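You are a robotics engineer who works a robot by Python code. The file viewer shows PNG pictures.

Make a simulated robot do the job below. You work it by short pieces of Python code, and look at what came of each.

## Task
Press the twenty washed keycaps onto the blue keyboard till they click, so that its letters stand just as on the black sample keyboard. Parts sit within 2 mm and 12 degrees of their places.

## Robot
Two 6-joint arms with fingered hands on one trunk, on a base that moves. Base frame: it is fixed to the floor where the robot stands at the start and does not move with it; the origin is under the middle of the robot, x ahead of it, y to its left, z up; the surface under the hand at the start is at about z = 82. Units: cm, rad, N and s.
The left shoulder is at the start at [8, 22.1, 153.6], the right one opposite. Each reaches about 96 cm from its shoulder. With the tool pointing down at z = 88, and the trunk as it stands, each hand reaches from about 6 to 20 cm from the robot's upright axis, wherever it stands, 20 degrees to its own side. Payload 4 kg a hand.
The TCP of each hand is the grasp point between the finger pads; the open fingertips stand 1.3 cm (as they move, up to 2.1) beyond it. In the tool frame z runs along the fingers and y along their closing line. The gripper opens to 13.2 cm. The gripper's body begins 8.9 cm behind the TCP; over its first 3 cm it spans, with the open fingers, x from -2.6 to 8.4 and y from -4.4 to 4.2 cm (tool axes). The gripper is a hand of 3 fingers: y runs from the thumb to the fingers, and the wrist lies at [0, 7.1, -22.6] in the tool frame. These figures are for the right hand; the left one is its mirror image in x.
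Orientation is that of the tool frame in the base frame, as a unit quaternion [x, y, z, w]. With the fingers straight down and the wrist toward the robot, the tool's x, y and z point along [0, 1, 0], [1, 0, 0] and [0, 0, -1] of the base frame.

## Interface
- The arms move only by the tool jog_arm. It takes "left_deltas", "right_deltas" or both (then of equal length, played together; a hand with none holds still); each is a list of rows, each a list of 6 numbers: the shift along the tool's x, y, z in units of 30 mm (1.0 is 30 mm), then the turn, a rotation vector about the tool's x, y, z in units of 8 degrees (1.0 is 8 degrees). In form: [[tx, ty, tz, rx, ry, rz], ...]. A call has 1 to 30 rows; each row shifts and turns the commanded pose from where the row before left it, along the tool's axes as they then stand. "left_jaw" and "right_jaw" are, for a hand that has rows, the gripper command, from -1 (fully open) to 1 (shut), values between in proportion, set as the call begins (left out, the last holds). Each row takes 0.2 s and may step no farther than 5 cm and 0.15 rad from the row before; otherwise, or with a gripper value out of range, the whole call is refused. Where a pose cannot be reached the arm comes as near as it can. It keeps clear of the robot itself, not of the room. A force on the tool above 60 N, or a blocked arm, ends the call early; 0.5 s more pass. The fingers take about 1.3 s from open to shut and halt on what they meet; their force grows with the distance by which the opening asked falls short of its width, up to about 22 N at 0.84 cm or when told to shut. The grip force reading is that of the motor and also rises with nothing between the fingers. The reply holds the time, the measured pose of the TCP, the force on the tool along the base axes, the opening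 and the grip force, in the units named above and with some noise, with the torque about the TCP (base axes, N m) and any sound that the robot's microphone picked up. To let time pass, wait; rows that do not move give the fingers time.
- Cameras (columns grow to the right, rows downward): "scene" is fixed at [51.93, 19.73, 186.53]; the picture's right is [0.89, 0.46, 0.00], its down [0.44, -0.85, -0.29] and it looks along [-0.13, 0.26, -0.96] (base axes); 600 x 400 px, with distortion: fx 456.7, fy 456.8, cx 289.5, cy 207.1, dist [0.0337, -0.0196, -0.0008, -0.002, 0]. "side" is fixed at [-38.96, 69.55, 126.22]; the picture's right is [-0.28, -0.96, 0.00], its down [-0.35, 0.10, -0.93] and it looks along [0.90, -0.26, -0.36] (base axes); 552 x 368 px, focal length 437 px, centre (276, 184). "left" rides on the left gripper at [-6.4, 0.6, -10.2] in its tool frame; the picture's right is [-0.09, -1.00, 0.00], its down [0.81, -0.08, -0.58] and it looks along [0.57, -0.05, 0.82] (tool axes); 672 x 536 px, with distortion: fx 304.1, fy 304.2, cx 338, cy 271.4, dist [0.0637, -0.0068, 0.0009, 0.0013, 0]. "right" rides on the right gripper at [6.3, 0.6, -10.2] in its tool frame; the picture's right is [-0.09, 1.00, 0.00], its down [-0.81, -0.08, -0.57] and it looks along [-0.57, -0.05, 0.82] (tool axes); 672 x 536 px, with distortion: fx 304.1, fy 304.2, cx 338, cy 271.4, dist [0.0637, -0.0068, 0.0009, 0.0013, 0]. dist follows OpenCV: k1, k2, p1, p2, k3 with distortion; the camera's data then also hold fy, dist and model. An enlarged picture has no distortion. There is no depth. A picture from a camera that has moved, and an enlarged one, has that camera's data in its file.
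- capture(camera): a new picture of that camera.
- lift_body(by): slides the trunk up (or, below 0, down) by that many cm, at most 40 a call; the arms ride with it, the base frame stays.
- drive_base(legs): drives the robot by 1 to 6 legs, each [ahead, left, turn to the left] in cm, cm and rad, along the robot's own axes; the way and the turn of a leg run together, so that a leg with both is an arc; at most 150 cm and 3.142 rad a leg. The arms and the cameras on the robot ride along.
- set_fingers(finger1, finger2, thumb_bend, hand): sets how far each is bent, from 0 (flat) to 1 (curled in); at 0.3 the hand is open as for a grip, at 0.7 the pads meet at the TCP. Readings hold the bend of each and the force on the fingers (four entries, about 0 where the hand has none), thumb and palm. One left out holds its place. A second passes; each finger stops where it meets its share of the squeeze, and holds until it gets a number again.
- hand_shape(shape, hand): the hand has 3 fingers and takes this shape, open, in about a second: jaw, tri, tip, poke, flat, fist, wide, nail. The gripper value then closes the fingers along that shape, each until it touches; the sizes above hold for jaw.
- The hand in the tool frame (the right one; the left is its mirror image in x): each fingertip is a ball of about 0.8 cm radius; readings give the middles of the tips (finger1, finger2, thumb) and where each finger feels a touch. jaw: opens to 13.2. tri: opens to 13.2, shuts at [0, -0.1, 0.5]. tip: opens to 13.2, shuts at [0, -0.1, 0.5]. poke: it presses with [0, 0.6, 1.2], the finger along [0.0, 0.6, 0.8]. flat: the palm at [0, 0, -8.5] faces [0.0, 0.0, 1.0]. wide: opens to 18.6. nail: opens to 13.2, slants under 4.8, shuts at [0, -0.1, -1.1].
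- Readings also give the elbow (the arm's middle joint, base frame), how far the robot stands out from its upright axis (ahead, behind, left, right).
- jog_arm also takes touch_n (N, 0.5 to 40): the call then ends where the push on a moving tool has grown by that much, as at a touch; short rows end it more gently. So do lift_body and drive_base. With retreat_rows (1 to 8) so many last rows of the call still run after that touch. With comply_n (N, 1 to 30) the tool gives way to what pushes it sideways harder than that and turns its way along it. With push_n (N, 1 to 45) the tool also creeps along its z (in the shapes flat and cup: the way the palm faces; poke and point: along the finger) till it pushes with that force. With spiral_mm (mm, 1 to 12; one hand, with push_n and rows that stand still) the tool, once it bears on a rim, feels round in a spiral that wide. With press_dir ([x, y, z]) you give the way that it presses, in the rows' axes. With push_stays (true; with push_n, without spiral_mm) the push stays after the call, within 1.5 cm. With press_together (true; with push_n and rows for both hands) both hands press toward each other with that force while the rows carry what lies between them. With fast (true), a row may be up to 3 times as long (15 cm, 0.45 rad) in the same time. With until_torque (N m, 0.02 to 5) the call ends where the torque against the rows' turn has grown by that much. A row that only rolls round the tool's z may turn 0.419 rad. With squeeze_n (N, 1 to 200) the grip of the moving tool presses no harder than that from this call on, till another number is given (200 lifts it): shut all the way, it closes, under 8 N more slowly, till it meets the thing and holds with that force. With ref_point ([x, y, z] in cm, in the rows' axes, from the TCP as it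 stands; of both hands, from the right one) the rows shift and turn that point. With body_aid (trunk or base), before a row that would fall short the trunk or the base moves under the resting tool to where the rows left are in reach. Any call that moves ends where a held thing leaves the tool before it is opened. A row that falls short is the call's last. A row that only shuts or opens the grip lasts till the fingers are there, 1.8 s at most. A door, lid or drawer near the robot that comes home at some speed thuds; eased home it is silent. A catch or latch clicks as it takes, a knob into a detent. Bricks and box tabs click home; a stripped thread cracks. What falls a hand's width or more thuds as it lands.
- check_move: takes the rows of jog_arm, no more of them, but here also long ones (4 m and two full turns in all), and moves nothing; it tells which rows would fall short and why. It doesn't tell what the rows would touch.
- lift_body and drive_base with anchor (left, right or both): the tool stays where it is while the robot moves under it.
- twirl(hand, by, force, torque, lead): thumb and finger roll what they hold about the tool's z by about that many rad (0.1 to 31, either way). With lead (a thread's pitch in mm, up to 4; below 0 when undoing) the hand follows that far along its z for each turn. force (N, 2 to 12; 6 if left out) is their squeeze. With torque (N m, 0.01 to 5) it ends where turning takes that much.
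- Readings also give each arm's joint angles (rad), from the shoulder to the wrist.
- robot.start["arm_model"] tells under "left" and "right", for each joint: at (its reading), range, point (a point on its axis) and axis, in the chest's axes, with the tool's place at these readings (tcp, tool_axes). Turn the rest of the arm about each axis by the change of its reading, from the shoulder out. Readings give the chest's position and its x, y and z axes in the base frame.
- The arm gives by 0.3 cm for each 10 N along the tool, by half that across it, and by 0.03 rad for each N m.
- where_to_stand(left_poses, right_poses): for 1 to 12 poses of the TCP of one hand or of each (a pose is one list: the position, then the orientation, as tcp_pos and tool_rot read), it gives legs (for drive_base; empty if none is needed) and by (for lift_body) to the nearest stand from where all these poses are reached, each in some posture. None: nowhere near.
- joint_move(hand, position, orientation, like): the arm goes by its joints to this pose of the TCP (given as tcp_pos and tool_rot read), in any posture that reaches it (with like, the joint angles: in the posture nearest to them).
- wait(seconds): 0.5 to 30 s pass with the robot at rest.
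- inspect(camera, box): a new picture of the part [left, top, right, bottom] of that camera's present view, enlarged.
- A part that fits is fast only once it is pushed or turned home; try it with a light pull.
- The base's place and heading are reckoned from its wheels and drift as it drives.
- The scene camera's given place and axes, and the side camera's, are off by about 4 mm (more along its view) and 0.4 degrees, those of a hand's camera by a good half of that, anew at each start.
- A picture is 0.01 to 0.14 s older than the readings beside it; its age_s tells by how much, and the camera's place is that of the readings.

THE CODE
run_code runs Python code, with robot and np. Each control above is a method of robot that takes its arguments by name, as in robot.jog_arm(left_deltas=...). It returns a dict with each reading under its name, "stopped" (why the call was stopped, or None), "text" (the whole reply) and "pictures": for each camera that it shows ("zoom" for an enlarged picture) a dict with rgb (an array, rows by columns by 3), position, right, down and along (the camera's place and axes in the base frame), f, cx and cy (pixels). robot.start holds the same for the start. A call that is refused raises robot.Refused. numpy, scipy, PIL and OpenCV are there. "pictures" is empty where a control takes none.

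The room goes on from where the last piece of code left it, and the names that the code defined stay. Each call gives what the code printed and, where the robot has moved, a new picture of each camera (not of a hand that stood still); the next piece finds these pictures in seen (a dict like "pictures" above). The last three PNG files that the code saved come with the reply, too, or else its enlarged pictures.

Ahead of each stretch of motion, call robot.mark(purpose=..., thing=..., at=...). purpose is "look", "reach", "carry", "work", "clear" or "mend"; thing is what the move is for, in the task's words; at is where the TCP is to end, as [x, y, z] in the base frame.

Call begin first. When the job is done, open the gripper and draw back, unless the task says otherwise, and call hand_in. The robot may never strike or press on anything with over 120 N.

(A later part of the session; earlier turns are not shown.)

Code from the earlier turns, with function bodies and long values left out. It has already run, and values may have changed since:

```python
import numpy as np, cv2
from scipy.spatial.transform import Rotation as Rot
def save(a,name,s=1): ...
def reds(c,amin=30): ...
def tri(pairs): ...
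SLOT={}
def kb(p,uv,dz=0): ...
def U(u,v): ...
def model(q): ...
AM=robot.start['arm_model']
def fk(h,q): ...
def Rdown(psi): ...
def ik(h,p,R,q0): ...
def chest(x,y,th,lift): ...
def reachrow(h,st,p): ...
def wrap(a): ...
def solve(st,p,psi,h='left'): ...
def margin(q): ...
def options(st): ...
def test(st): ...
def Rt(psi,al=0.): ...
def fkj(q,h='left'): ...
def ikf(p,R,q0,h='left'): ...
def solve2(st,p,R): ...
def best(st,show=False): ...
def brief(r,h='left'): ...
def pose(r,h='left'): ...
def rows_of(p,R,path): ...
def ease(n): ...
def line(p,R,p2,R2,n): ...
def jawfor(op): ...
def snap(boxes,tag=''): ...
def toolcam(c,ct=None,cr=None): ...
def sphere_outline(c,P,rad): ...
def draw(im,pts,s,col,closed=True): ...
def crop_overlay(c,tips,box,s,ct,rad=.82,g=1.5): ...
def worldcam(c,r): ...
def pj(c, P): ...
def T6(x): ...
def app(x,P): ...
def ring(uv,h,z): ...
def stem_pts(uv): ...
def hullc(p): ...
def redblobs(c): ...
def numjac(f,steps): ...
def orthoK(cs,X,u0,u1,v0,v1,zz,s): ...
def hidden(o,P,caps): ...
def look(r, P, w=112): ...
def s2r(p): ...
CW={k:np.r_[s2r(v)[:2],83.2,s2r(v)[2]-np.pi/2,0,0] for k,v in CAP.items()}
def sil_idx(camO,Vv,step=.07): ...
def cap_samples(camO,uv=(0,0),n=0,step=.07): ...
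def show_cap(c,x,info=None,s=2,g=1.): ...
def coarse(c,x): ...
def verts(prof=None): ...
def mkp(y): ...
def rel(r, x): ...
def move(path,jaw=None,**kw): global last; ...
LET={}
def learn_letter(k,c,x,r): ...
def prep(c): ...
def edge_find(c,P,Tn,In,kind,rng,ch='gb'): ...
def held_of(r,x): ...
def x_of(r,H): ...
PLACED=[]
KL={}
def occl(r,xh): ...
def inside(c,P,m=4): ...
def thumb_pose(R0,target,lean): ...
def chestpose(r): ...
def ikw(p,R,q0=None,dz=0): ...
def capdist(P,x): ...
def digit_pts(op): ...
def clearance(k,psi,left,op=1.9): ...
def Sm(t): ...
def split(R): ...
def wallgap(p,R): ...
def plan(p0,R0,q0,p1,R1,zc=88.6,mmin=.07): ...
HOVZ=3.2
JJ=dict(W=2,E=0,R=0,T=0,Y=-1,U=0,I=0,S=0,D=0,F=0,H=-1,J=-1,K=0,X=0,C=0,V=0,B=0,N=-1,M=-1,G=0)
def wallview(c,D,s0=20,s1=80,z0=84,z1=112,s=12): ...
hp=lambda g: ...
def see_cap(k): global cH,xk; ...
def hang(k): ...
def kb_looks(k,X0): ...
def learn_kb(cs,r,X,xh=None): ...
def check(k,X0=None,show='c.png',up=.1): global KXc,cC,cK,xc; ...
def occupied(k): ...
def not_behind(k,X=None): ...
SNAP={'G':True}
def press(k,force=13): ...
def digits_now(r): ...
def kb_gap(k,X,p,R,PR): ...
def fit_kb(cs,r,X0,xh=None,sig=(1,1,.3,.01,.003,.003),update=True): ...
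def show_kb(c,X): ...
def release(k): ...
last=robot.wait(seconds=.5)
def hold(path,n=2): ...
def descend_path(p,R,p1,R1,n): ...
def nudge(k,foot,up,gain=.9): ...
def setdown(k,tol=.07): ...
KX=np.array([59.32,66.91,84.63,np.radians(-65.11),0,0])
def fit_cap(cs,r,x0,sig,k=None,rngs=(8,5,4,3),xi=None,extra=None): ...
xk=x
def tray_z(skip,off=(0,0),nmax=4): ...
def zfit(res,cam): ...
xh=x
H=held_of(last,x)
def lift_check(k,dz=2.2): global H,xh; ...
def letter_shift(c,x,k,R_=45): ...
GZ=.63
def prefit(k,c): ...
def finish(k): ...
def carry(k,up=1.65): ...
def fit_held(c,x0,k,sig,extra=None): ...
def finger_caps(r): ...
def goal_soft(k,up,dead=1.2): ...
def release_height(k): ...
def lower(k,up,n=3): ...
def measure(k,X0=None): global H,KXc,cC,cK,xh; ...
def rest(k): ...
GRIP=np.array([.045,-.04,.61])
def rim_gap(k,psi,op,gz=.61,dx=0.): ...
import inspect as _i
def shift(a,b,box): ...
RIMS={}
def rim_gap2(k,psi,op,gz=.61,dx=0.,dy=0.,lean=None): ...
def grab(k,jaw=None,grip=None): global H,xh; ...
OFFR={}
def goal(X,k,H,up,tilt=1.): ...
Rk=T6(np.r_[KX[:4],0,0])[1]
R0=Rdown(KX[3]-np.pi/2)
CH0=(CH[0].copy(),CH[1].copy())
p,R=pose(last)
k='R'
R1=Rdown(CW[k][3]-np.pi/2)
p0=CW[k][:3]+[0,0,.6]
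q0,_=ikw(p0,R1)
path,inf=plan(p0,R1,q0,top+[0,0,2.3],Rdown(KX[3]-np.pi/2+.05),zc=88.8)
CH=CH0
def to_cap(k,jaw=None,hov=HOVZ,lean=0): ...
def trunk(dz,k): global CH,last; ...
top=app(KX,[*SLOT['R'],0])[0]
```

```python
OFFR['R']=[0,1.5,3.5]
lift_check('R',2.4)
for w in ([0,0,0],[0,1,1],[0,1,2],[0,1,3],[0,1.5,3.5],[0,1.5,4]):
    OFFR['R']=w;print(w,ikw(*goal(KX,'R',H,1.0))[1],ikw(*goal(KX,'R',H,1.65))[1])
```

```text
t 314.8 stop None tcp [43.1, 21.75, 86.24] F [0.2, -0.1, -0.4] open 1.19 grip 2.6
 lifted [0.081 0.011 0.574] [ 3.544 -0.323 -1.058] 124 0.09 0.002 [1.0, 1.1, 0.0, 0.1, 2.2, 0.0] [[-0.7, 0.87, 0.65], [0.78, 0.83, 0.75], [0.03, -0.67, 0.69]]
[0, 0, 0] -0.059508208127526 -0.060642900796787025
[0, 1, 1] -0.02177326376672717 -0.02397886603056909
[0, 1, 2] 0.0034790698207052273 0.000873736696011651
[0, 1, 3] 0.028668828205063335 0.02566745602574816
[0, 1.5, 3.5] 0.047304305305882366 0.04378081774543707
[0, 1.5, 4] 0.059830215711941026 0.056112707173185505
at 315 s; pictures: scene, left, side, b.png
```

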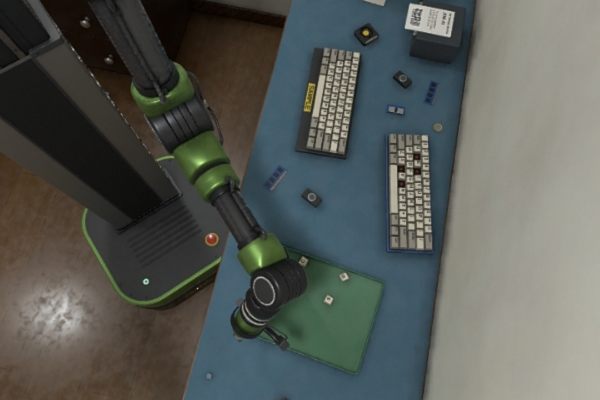

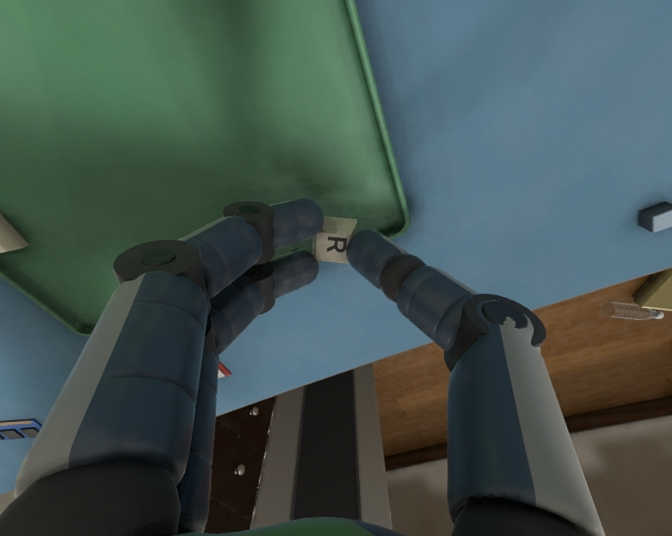

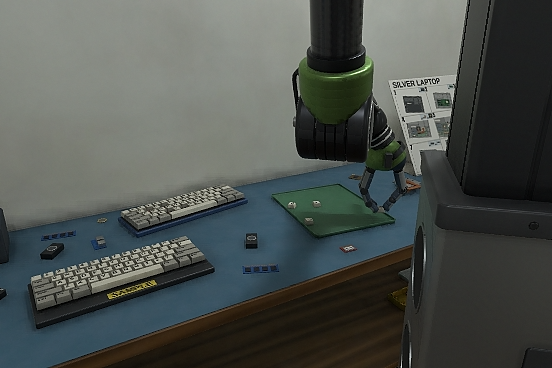

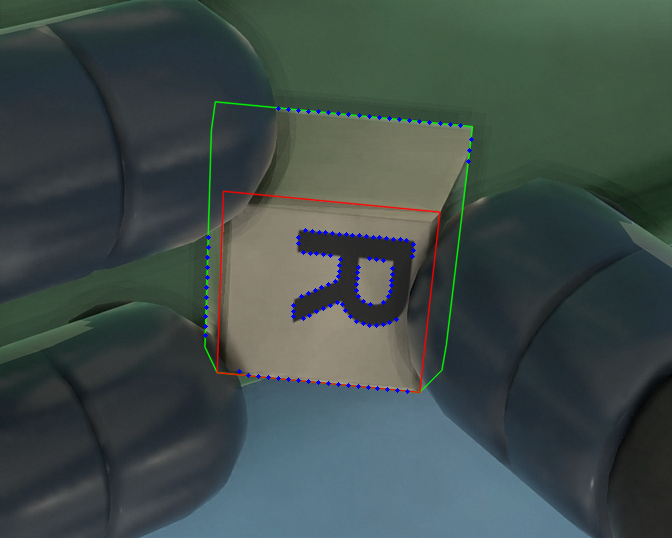

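```python
OFFR['R']=[0,1.5,3.5]
def carry(k,up=1.65,lifted=False,astep=.145):
    p,R=pose(last);Hp=H if lifted else (H[0]+[0,0,.04],Rot.from_rotvec(np.radians([2.2,-.7,0])).as_matrix()@H[1]);p1,R1=goal(KX,k,Hp,up)
    path,inf=plan(p,R,last['left_joint angles'],p1,R1,zc=88.8,astep=astep);print(k,inf)
    assert inf['wall']>.6 and len(path)<=30
    t=robot.check_move(left_deltas=rows_of(p,R,path))['text'];assert t.startswith('every row'),t
    robot.mark(purpose='carry',thing='keycap '+k,at=goal(KX,k,Hp,.95)[0].round(2).tolist())
    move(hold(path,2));assert last['stopped'] is None
    out=measure(k);save(show_cap(cC,xh,out[2],s=1,g=1.1),'b.png');return out
foot,ang,info=carry('R',up=1.8,lifted=True,astep=.148);print(last['left_joint angles'],release_height('R'))
```

```text
R {'n': 30, 'turn': -224, 'lean': 25, 'margin': np.float64(0.04), 'wall': np.float64(2.9)}
t 321.8 stop None tcp [60.24, 69.81, 86.79] F [0.0, -0.5, 0.0] open 1.06 grip 3.1
 held [0.068 0.015 0.641] [ 2.088 -0.091 -2.634] 123 0.11 0.006 | kb [59.467 66.775 84.612] [-65.183   0.139   0.019] {'used': '234678ADEHJQSUXYZlaltw', 'med': 0.46}
 cap off slot (u,v,up) [-0.016 -0.002  1.532] ang [-1.446  1.359  5.367]
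[0.822, 0.349, 0.0, 1.178, -0.136, -0.902, -2.948] 1.0400000000000007
at 322 s; pictures: scene, left, side, b.png
```

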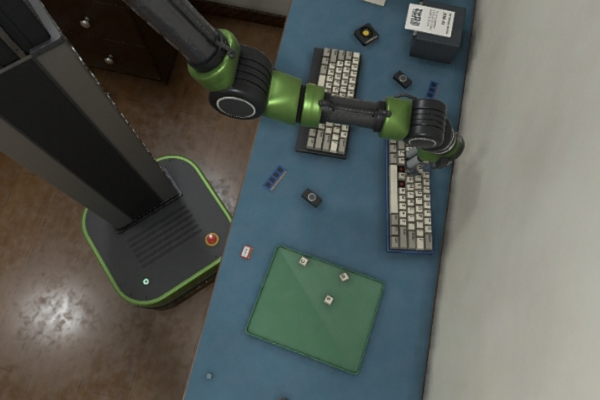

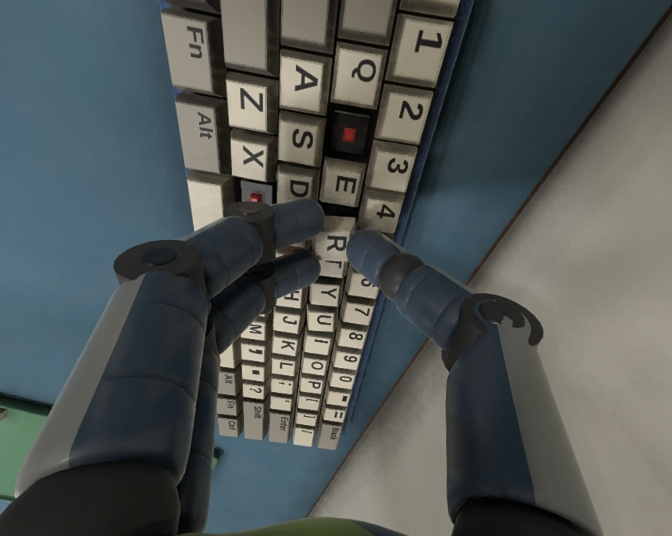

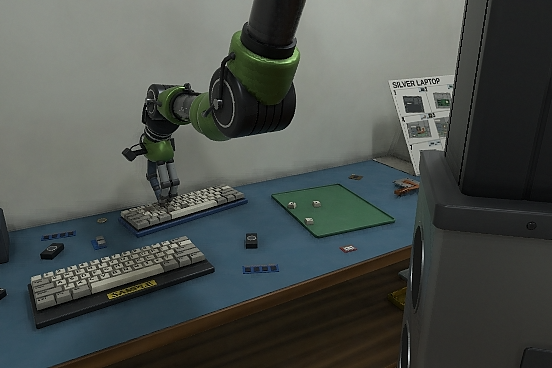

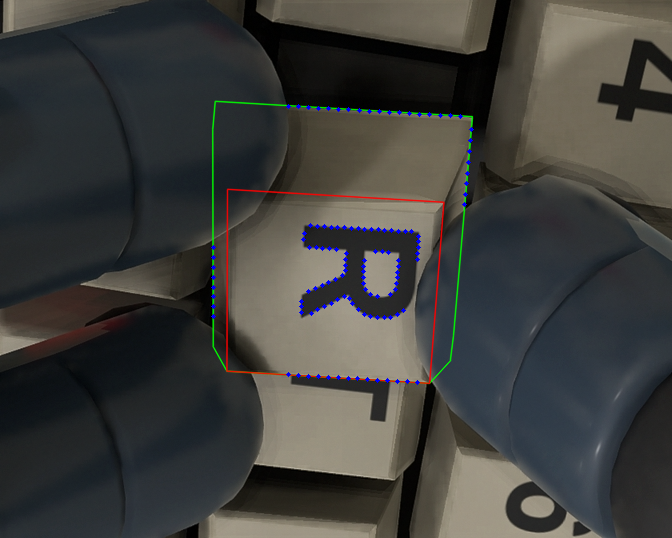

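```python
OFFR['R']=[0,1.5,3.5]
def setdown(k,tol=.07):
    up=release_height(k);print(' release height',round(up,2))
    p,R=pose(last);t=robot.check_move(left_deltas=rows_of(p,R,descend_path(p,R,*goal_soft(k,up+.03),3)))['text'];assert t.startswith('every row'),t
    foot,ang,info=lower(k,up+.03)
    for i in range(3):
        if info['n']<35 or info['med']>.5 or np.abs(ang-OFFR.get(k,[0,0,0])).max()>4 or last['stopped']: return False
        if np.abs(foot[:2]).max()<=tol and foot[2]<up+.14: return True
        foot,ang,info=nudge(k,foot,up+.01,gain=.85)
    return np.abs(foot[:2]).max()<=tol+.015
print(setdown('R',tol=.06),last['left_joint angles'])
```

```text
release height 1.04
t 323.0 stop None tcp [60.05, 69.7, 86.36] F [-0.8, 0.0, 0.4] open 1.06 grip 2.7
 held [0.074 0.015 0.652] [ 2.119 -0.039 -2.601] 125 0.1 0.004 | kb [59.328 66.771 84.652] [-65.139   0.161   0.017] {'used': '234678ADEHJSUXYZlaltw', 'med': 0.42}
 cap off slot (u,v,up) [ 0.073 -0.095  1.05 ] ang [-1.549  1.044  3.898]
   [0.5, 1.2, 0.1, 0.1, 1.6, 0.0]
t 323.8 stop None tcp [60.24, 69.78, 86.4] F [0.5, 0.1, -0.2] open 1.06 grip 3.3
 held [0.074 0.014 0.653] [ 2.105 -0.015 -2.605] 125 0.1 0.004 | kb [59.507 66.78  84.722] [-65.218   0.127  -0.032] {'used': '234678ADEHJSTUXYZlaltw', 'med': 0.4}
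 cap off slot (u,v,up) [ 0.013 -0.061  1.022] ang [-1.609  0.989  3.887]
   [0.5, 1.1, 0.0, 0.0, 1.6, 0.0]
t 324.6 stop None tcp [60.21, 69.94, 86.27] F [-0.1, 0.6, 0.0] open 1.06 grip 3.3
 held [0.072 0.015 0.649] [ 2.065 -0.04  -2.555] 124 0.12 0.004 | kb [59.394 66.822 84.519] [-65.219   0.163  -0.036] {'used': '234678DEHIJKSTUXYZlaltw', 'med': 0.39}
 cap off slot (u,v,up) [-0.065  0.061  1.098] ang [-1.706  1.074  3.834]
   [0.5, 1.2, 0.0, 0.1, 1.6, 0.1]
t 325.5 stop None tcp [60.13, 69.85, 86.3] F [0.2, -0.8, -0.6] open 1.06 grip 3.4
 held [0.074 0.015 0.653] [ 2.11  -0.032 -2.602] 125 0.11 0.004 | kb [59.358 66.804 84.578] [-65.222   0.171  -0.022] {'used': '234678ADEHJSTUXYZlaltw', 'med': 0.4}
 cap off slot (u,v,up) [-0.016 -0.008  1.064] ang [-1.676  1.06   3.884]
   [0.6, 1.1, 0.0, 0.0, 1.6, 0.1]
True [0.827, 0.353, 0.0, 1.161, -0.108, -0.885, -2.986]
at 325 s; pictures: scene, left, side, b.png
```

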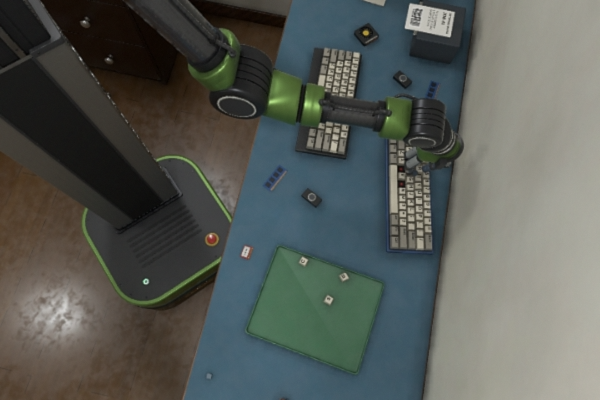

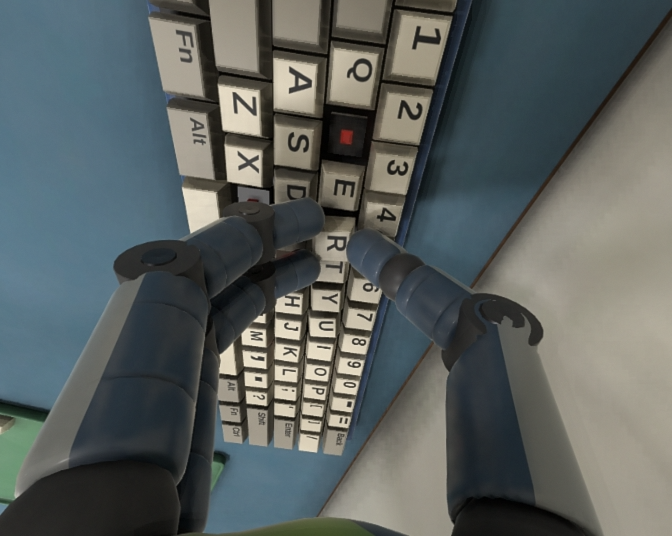

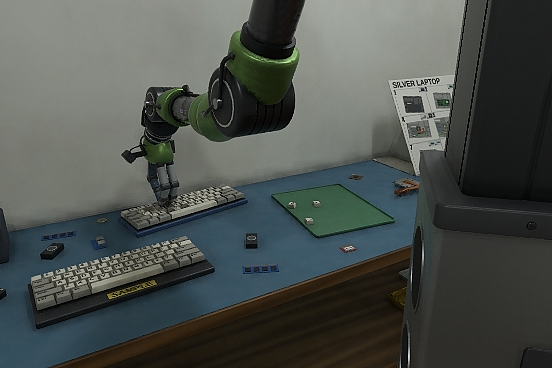

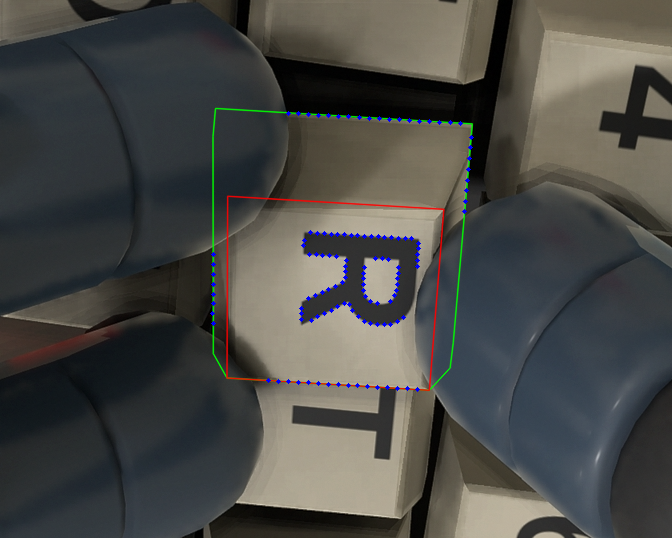

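```python
PYAW={'R':7,'C':6}
def press(k,force=13):
    p,R=pose(last);top=app(KXc,[*SLOT[k],0])[0];R0=Rdown(KXc[3]+JJ[k]*np.pi/2+np.radians(PYAW.get(k,0)))
    p1,R1=thumb_pose(R0,top+[0,0,1.62],10)
    path=line(p,R,p1,R1,3)+[(p1-[0,0,dz],R1) for dz in (.3,.55,.75,.92,1.07,1.2,1.32,1.44,1.56,1.68)]
    t=robot.check_move(left_deltas=rows_of(p,R,path))['text'];assert t.startswith('every row'),t
    assert min(wallgap(*x) for x in path)>.5
    robot.mark(purpose='work',thing='keycap '+k,at=(p1-[0,0,.5]).round(2).tolist())
    move(path,touch_n=force,squeeze_n=200);SNAP[k]='snap' in last['text'] or 'click' in last['text']
    top,ang=check(k,up=0,show='d.png')
    ok=SNAP[k] and abs(top[2])<.08
    print(' pressed',k,SNAP[k],last['left_finger forces'],last.get('left_touch'))
    if ok:
        PLACED.append(k);KL[k]=(LET[k][0]+[*SLOT[k],0],LET[k][1],LET[k][2]);print(' learnt',learn_kb(cK,last,KXc))
    return ok
assert release('R'),'not on its stem'
assert press('R'),'no snap'
print(PLACED)
```

```text
t 327.4 stop None tcp [60.27, 69.82, 86.77] F [0.1, 0.6, 0.1] open 1.91 grip 0.0
 kb [59.456 66.845 84.624] [-65.127   0.093   0.045] {'used': '234678ADEHJMSTUXYZlaltw', 'med': 0.35}
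 cap R top off (u,v,up) [-0.032  0.035  0.104] ang [ 0.051  0.049 -4.399] 146 0.05 0.6522408
 learnt []
t 330.5 stop stopped in row 12 (left hand): the force on the tool changed by as much as was asked; the commanded pose now lies on the row's line, as far along as the tool got tcp [58.9, 68.91, 86.4] F [-2.7, -0.8, 6.3] open 1.98 grip 0.0
   >> ['heard: snap', "stopped in row 12 (left hand): the force on the tool changed by as much as was asked; the commanded pose now lies on the row's line, as far along as the tool got"]
 kb [59.433 66.818 84.602] [-65.057   0.126  -0.064] {'used': '23478DEFGHIJKNSUVXYZlaltw', 'med': 0.27}
 cap R top off (u,v,up) [-0.012  0.033 -0.036] ang [-1.031  0.404 -4.447] 54 0.09 0.18257447
 pressed R True [0.1, 0.0, 0.0, 0.0, 7.1, 0.0] [None, None, [-0.13, -1.9, 1.48]]
 learnt []
['G', 'H', 'J', 'F', 'D', 'S', 'M', 'N', 'X', 'K', 'I', 'U', 'Y', 'V', 'T', 'E', 'R']
at 331 s; pictures: scene, left, side, c.png, d.png
```

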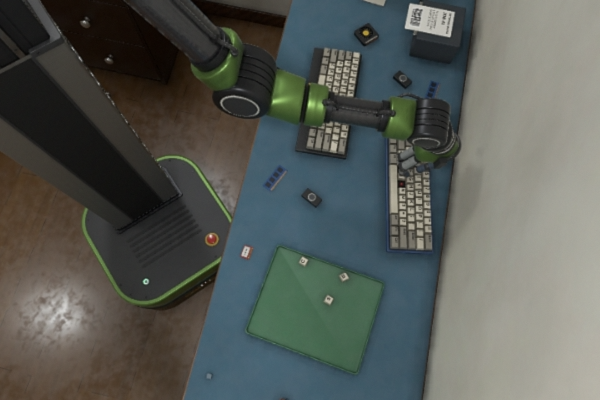

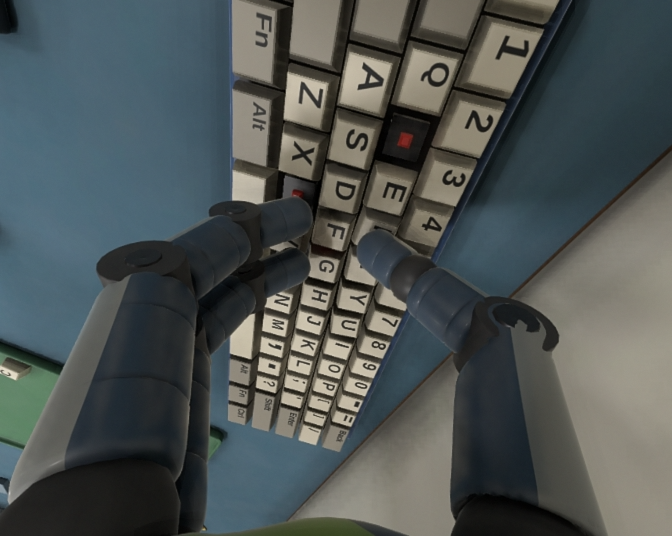

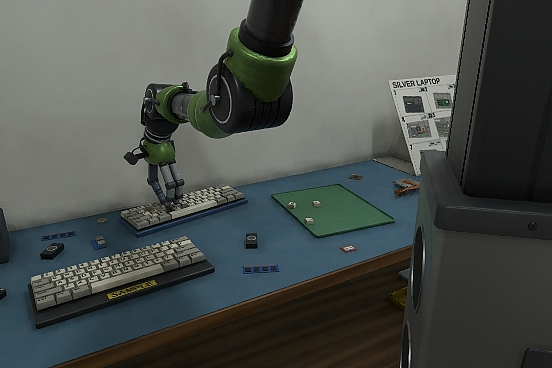

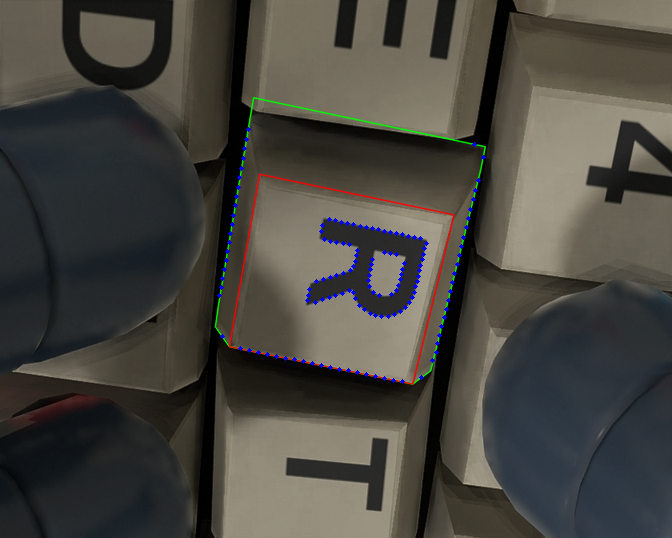

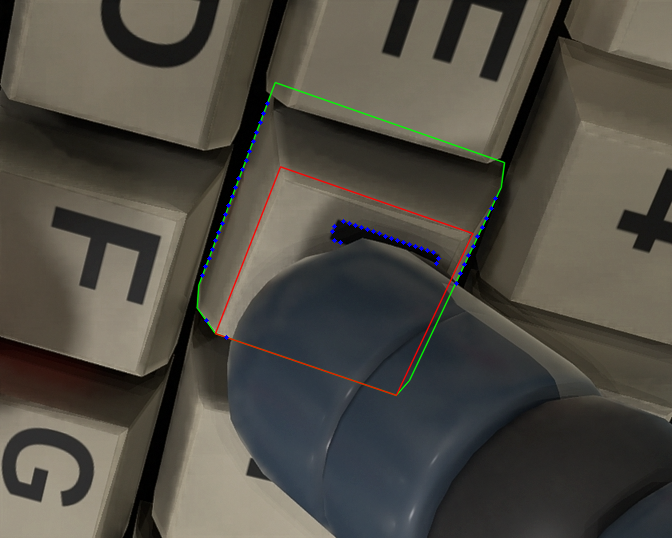

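```python
k='W';R1=Rdown(CW[k][3])
for hov,lean in ((.6,0),(3.2,0),(3.2,3),(3.2,5),(2.6,3)):
    q,m=ikw(CW[k][:3]+[0,0,hov],R1@Rot.from_rotvec([-np.radians(lean),0,0]).as_matrix());print(hov,lean,round(float(m),3),q.round(2))
p,R=pose(last);path,inf=plan(p,R,last['left_joint angles'],CW[k][:3]+[0,0,3.2],R1@Rot.from_rotvec([-np.radians(4),0,0]).as_matrix());print(inf)
path2=path+descend_path(*path[-1],CW[k][:3]+[0,0,.6],R1,4)
print(robot.check_move(left_deltas=rows_of(p,R,path2))['text'])
to_cap('W',lean=4);print(last['left_joint angles'],last['chest position'])
```

```text
0.6 0 0.158 [ 0.18  0.71  0.    0.47  0.19 -1.85  0.27]
3.2 0 0.011 [ 0.18  0.63  0.    0.7   0.2  -2.    0.3 ]
3.2 3 0.008 [ 0.18  0.57  0.    0.81  0.19 -2.    0.31]
3.2 5 0.012 [ 0.17  0.53  0.    0.88  0.19 -2.    0.32]
2.6 3 0.032 [ 0.18  0.58  0.    0.78  0.19 -1.98  0.31]
{'n': 22, 'turn': 147, 'lean': 18, 'margin': np.float64(0.01), 'wall': np.float64(4.2)}
every row is in reach
left fingertips at the last pose, as now bent (base frame): [[56.5, 31.8, 83.3], [56.5, 34.2, 83.3], [53.0, 33.1, 83.4]]
W {'n': 22, 'turn': 147, 'lean': 18, 'margin': np.float64(0.01), 'wall': np.float64(4.2)}
t 336.3 stop None tcp [54.76, 33.15, 86.4] F [0.3, -0.2, -1.0] open 1.99 grip 0.1
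 cap [54.614 33.13  83.243 -0.031  0.001  0.001] vs map [-0.27   0.186 -0.022 -0.006  0.001  0.001] 86 0.1 letter pts 84
[0.173, 0.525, 0.0, 0.892, 0.188, -2.014, 0.314] [-9.54, 34.54, 149.21]
at 336 s; pictures: scene, left, side, a.png
```

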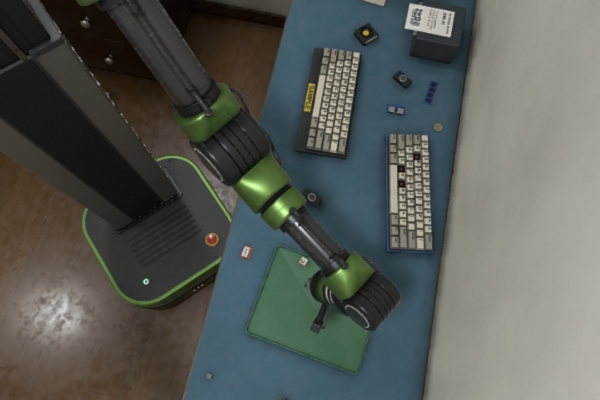

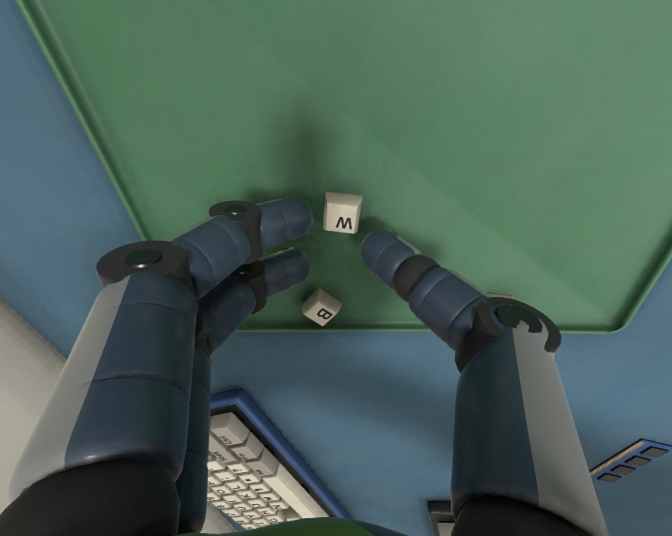

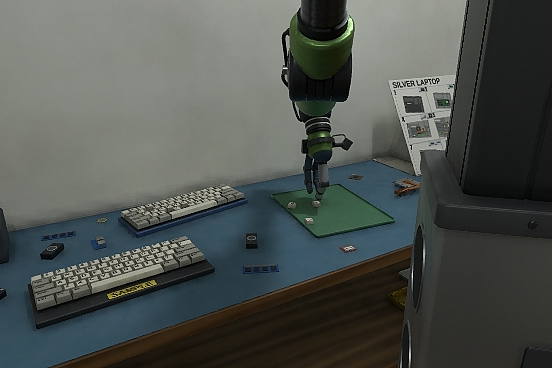

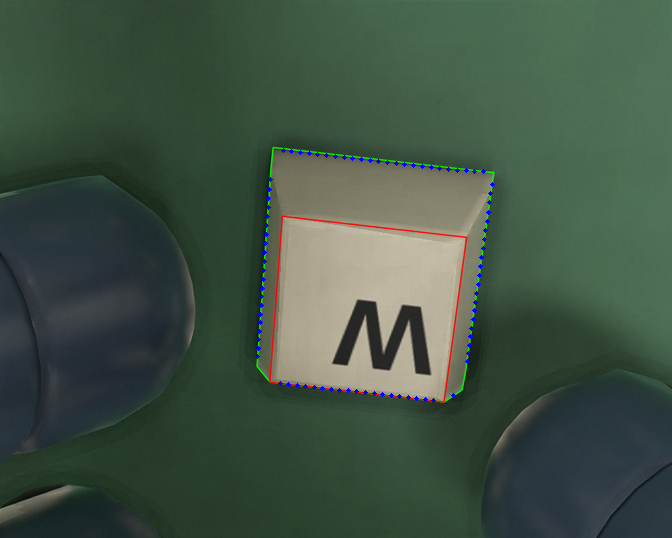

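```python
cBview=look(last,CW['B'][:3]-[0,0,.4],w=130);rBview=last;save(cBview['rgb'],'e.png')
grab('W'); foot,ang,info=carry('W')
```

```text
t 338.0 stop None tcp [54.78, 32.95, 83.77] F [-0.3, 0.3, 3.3] open 2.02 grip 0.1
 around [ 0.02  -0.07   0.037] 158 0.1 0.018 [0.0, 0.0, 0.0, 0.1, 3.0, 0.0] [None, None, [-0.04, -2.03, 1.52]]
t 339.2 stop None tcp [54.83, 32.92, 83.76] F [-1.9, 0.1, 1.9] open 1.1 grip 3.4
 gripped [ 0.078 -0.101  0.644] [ 1.403 -0.492 -3.747] 126 0.1 [0.9, 1.8, 0.0, 0.0, 3.3, 0.1] [[-0.82, 0.83, 0.7], [0.81, 0.71, 0.77], [-0.02, -0.66, 0.63]]
W {'n': 15, 'turn': -67, 'lean': 23, 'margin': np.float64(0.08), 'wall': np.float64(4.3)}
t 342.8 stop None tcp [58.1, 73.33, 86.96] F [0.2, -0.5, -0.7] open 1.09 grip 3.3
 held [ 0.038 -0.02   0.649] [ 4.723 -1.943 -4.005] 139 0.1 -0.009 | kb [59.274 66.879 84.573] [-65.01   -0.064   0.03 ] {'used': '2ADFGQSVXYZclalt', 'med': 0.14}
 cap off slot (u,v,up) [-0.145 -0.208  1.746] ang [-0.959  1.307  0.336]
at 343 s; pictures: scene, left, side, e.png, a.png, b.png
```

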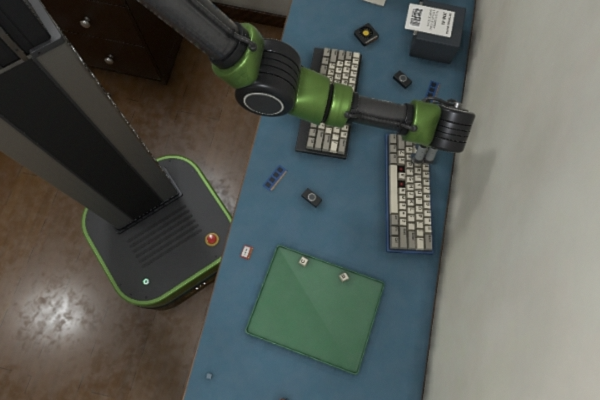

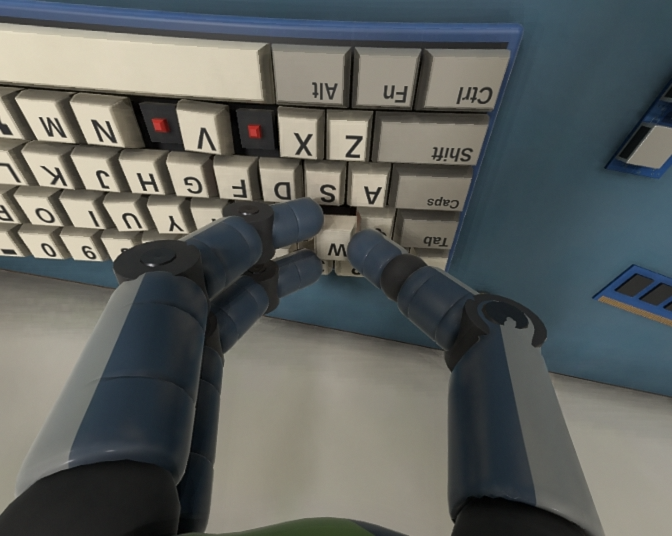

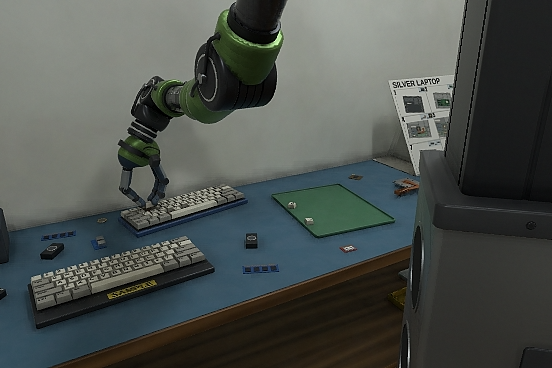

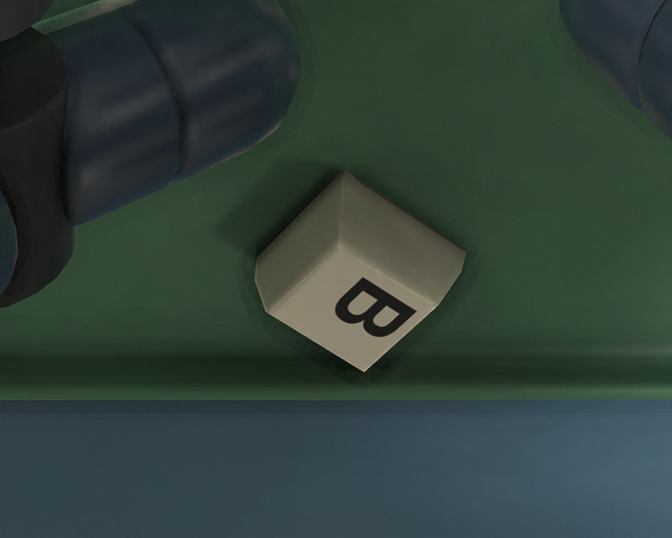

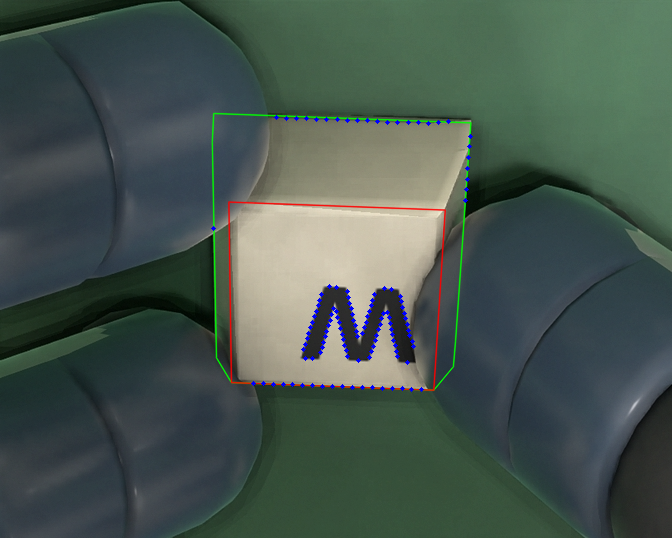

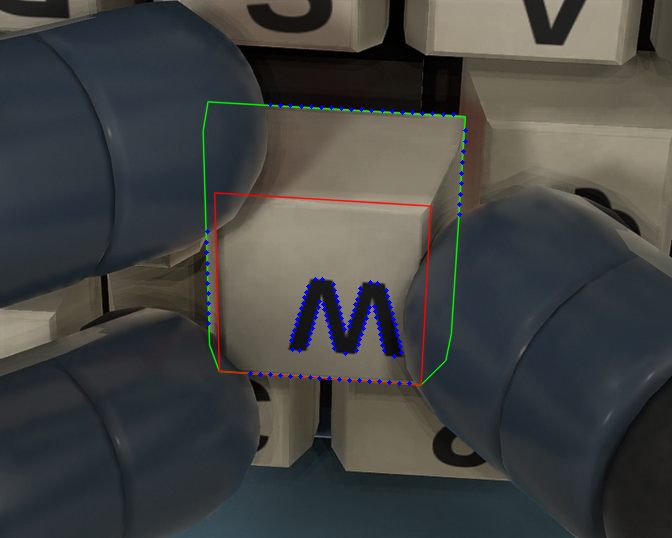

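```python
OFFR['W']=[0,0,3.2]
rest('W')
```

```text
release height 1.06
t 344.8 stop None tcp [58.46, 73.28, 86.4] F [-0.2, -0.9, 0.0] open 0.97 grip 2.7
 held [ 0.04  -0.076  0.677] [ 1.813 -2.294 -3.65 ] 139 0.09 -0.007 | kb [59.372 66.891 84.567] [-64.988  -0.021   0.043] {'used': '2ADFGSVXYZclalt', 'med': 0.16}
 cap off slot (u,v,up) [0.016 0.014 1.154] ang [-1.052 -2.003  2.013]
   [0.9, 1.2, 0.1, 0.0, 2.0, 0.0]
t 346.8 stop None tcp [58.33, 73.32, 86.78] F [0.1, -0.2, 0.0] open 1.88 grip 0.1
 kb [59.282 66.938 84.66 ] [-64.974  -0.024   0.015] {'used': '23ADEFGSVXYZclalt', 'med': 0.15}
 cap W top off (u,v,up) [0.004 0.046 0.093] ang [-1.09   0.117  0.015] 148 0.07 0.6999999
 learnt []
t 349.6 stop stopped in row 11 (left hand): the force on the tool changed by as much as was asked; the commanded pose now lies on the row's line, as far along as the tool got tcp [59.23, 71.71, 86.47] F [-1.9, -1.0, 5.9] open 1.99 grip 0.0
   >> ['heard: snap', "stopped in row 11 (left hand): the force on the tool changed by as much as was asked; the commanded pose now lies on the row's line, as far along as the tool got"]
 kb [59.383 66.883 84.605] [-65.067   0.028   0.016] {'used': '34ADEFGHQRSVXZclalt', 'med': 0.19}
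 cap W top off (u,v,up) [-0.003 -0.001 -0.009] ang [-0.586  0.442  0.055] 31 0.04 0.047663838
 pressed W True [0.0, 0.0, 0.1, 0.0, 6.3, 0.0] [None, None, [-0.27, -1.99, 1.39]]
 learnt []
DONE W ['G', 'H', 'J', 'F', 'D', 'S', 'M', 'N', 'X', 'K', 'I', 'U', 'Y', 'V', 'T', 'E', 'R', 'W']
at 350 s; pictures: scene, left, side, b.png, c.png, d.png
```

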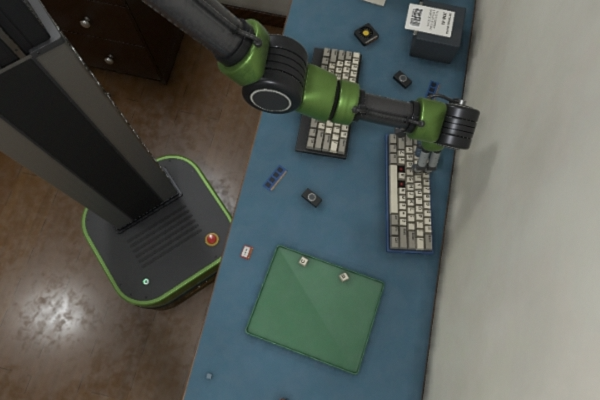

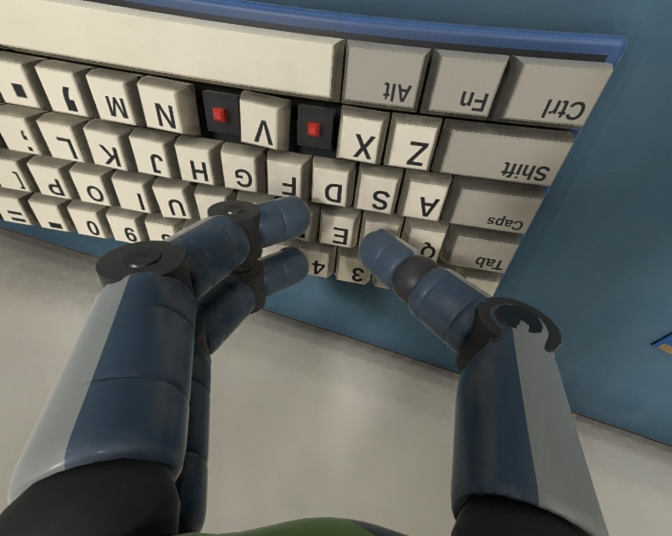

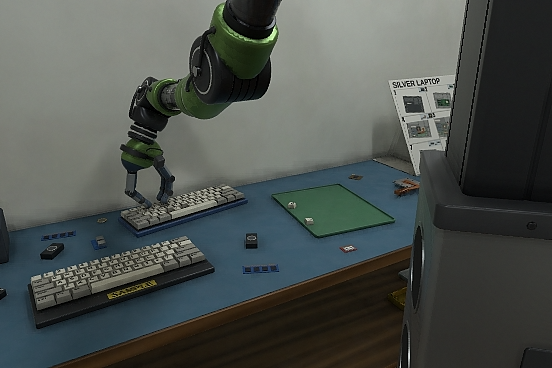

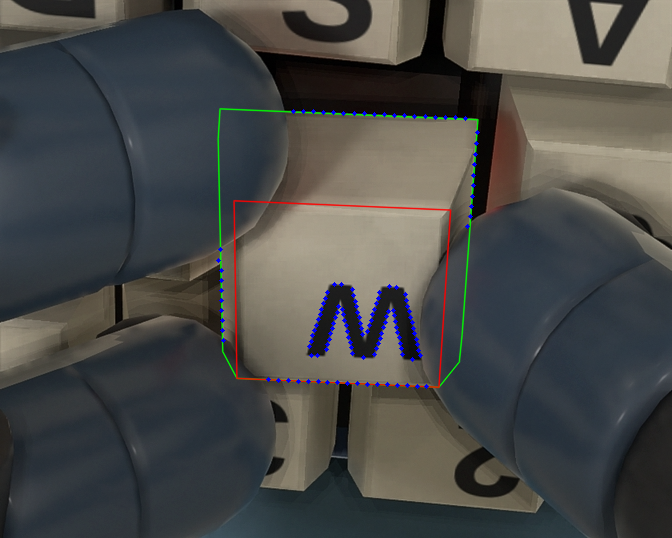

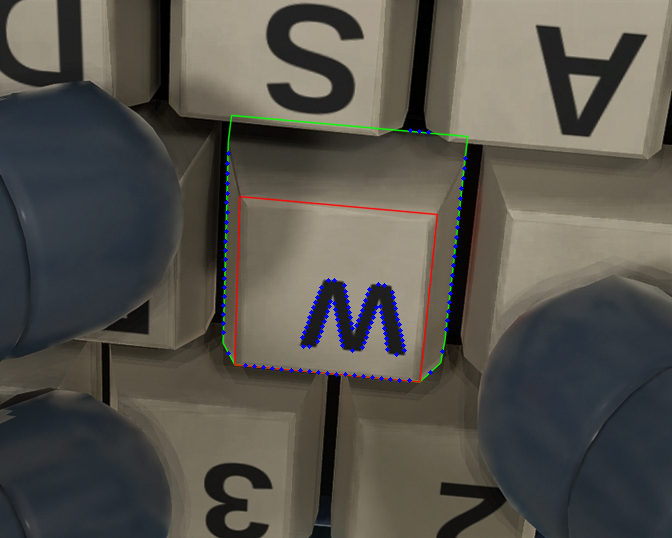

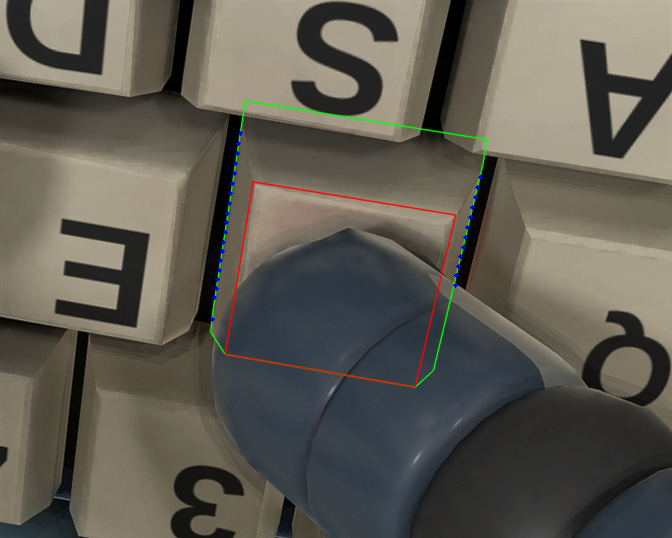

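```python
def rim_gap3(k,x0,p,R,op):
    # x0: where the cap lay at first
    n,s0=RIMS[k];P,Rr=digit_pts(op);Pw=P@R.T+p-x0[:3]
    s=Pw@n;ds=np.maximum(s0-.46-s,s-(s0+.25));dz=Pw[:,2]+.42
    d=np.hypot(np.maximum(ds,0),np.maximum(dz,0))+np.minimum(np.maximum(ds,dz),0)
    return round(float((d-Rr).min()),2)
def cap_gap(x,p,R,op):
    P,Rr=digit_pts(op);return round(float((capdist(P@R.T+p,x)-Rr).min()),2)
JJ['B']=-1;JJ['C']=2
for k in 'BC':
    R1=Rdown(CW[k][3]+JJ[k]*np.pi/2);x0=CW[k]
    print(k,'shallow',[(zc,rim_gap3(k,x0,x0[:3]-R1@[.045,-.25,zc],R1,1.65),cap_gap(x0,x0[:3]-R1@[.045,-.25,zc],R1,1.65)) for zc in (1.1,1.15,1.2,1.25)])
    print(k,'grip after slide',[(d,rim_gap3(k,x0,x0[:3]+R1[:,1]*d-R1@GRIP,R1,1.65)) for d in (0,.6,.9,1.2,1.5,1.8)])
    print([ (h,round(float(ikw(x0[:3]+[0,0,h],R1)[1]),2)) for h in (.6,1.2,2.4,2.8,3.2)], ikw(x0[:3]+R1[:,1]*1.3+[0,0,.6],R1))
k='B';R1=Rdown(CW[k][3]-np.pi/2);p,R=pose(last)
path,inf=plan(p,R,last['left_joint angles'],CW[k][:3]+[0,0,2.5],R1);print(inf,[cap_gap(CW[k],*x,1.9) for x in path[-5:]])
print(robot.check_move(left_deltas=rows_of(p,R,path))['text'])
```

```text
B shallow [(1.1, 0.05, 0.12), (1.15, 0.08, 0.15), (1.2, 0.12, 0.19), (1.25, 0.16, 0.23)]
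B grip after slide [(0, -0.18), (0.6, 0.08), (0.9, 0.24), (1.2, 0.41), (1.5, 0.59), (1.8, 0.77)]
[(0.6, 0.1), (1.2, 0.07), (2.4, 0.01), (2.8, -0.0), (3.2, -0.02)] (array([ 0.211,  0.717,  0.   ,  0.451, -0.215, -1.833, -0.314]), np.float64(0.17432807282984353))
C shallow [(1.1, -0.01, 0.12), (1.15, 0.04, 0.15), (1.2, 0.09, 0.19), (1.25, 0.14, 0.23)]
C grip after slide [(0, -0.31), (0.6, -0.24), (0.9, -0.13), (1.2, 0.06), (1.5, 0.3), (1.8, 0.56)]
[(0.6, 0.22), (1.2, 0.21), (2.4, 0.18), (2.8, 0.17), (3.2, 0.16)] (array([-0.002,  0.159,  0.   ,  1.341, -0.633, -1.799, -1.169]), np.float64(0.20824124884622508))
{'n': 13, 'turn': 30, 'lean': 20, 'margin': np.float64(0.01), 'wall': np.float64(3.5)} [3.66, 1.85, 1.4, 1.44, 1.43]
every row is in reach
left fingertips at the last pose, as now bent (base frame): [[56.4, 37.1, 85.2], [57.8, 39.1, 85.2], [54.0, 40.2, 85.3]]
at 350 s; pictures: scene, side
```

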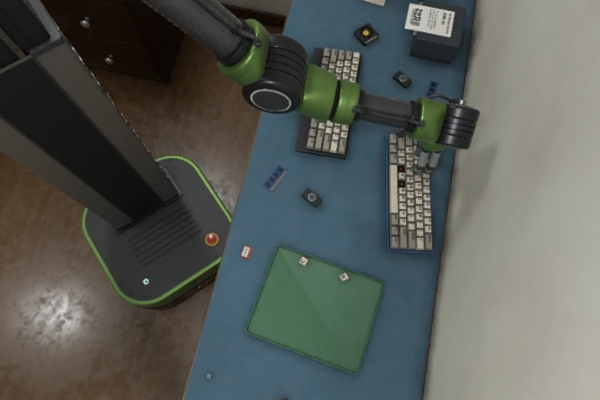

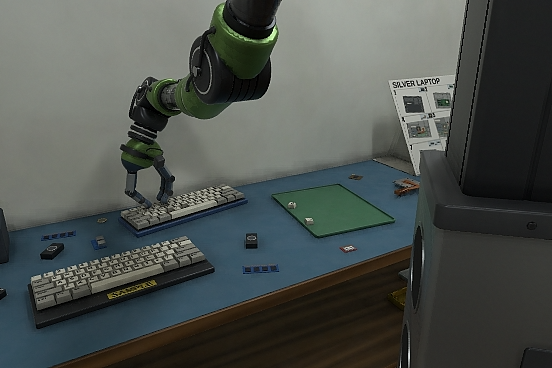

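```python
to_cap('B',jaw=jawfor(1.65),hov=2.3);print(last['left_joint angles'],last['chest position'],held_of(last,xk)[0])
```

```text
B {'n': 13, 'turn': 30, 'lean': 20, 'margin': np.float64(0.02), 'wall': np.float64(3.5)}
t 353.2 stop None tcp [55.73, 39.21, 85.56] F [1.5, 0.7, 0.2] open 1.58 grip 0.0
 cap [55.632 39.451 83.3    0.964 -0.    -0.   ] vs map [-0.038  0.306  0.035  0.003 -0.    -0.   ] 87 0.17 letter pts 90
[0.215, 0.559, 0.0, 0.799, -0.232, -2.007, -0.365] [-9.57, 34.6, 149.22] [ 0.146 -0.227  2.258]
at 353 s; pictures: scene, left, side, a.png
```

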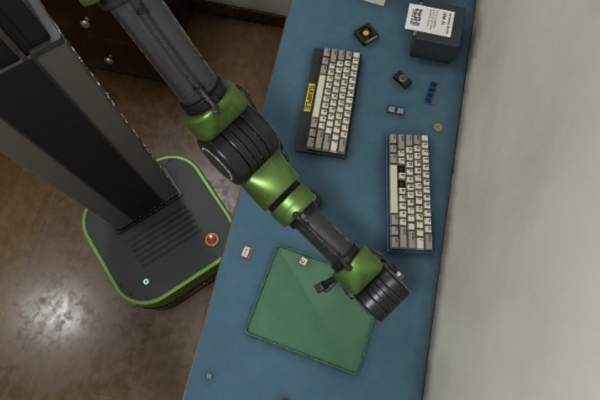

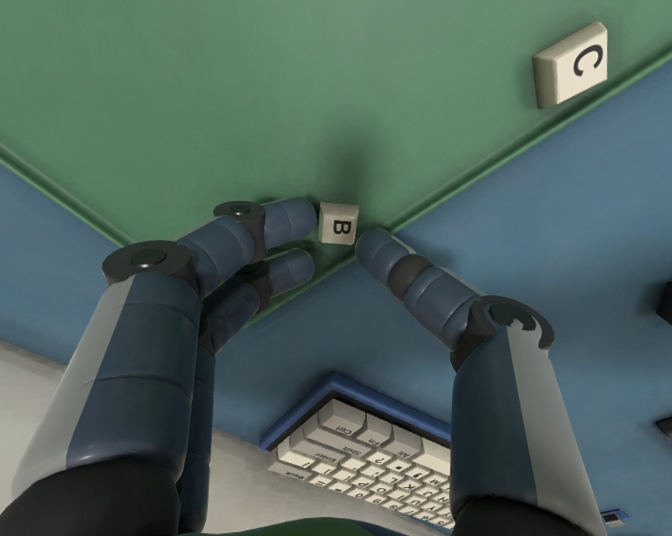

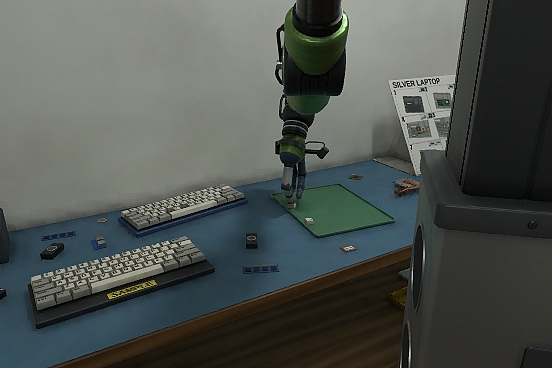

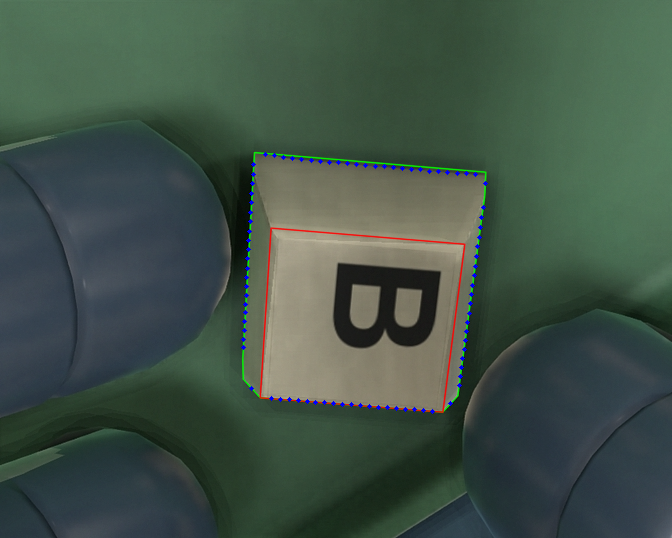

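```python
XB0=xk.copy()
def shallow(k,tgt=(0.0,-.25,1.14)):
    global xs_
    p,R=pose(last);R1=Rdown(xk[3]+JJ[k]*np.pi/2);p1=xk[:3]-R1@np.array(tgt)
    move(hold(descend_path(p,R,p1,R1,3),2),touch_n=3)
    c=look(last,xk[:3]-[0,0,.4]);xs_,info=fit_cap([c],last,xk,[1,1,.15,.1,.005,.005],k);h=held_of(last,xs_)
    print(' shallow',h[0],info['n'],round(info['med'],2),info['ch'],last['left_finger forces'],last.get('left_touch'),last['left_fingertips'])
    save(show_cap(c,xs_,info,s=1,g=1.3),'a.png');return h
h=shallow('B')
```

```text
t 354.4 stop None tcp [55.74, 39.22, 84.27] F [0.6, -0.4, 0.7] open 1.58 grip 0.1
 shallow [-0.08  -0.235  1.145] 161 0.09 0.032 [0.0, 0.1, 0.1, 0.0, 0.1, 0.0] None [[-1.21, 1.59, 0.51], [1.23, 1.54, 0.56], [0.03, -1.61, 0.37]]
at 354 s; pictures: scene, left, side, a.png
```

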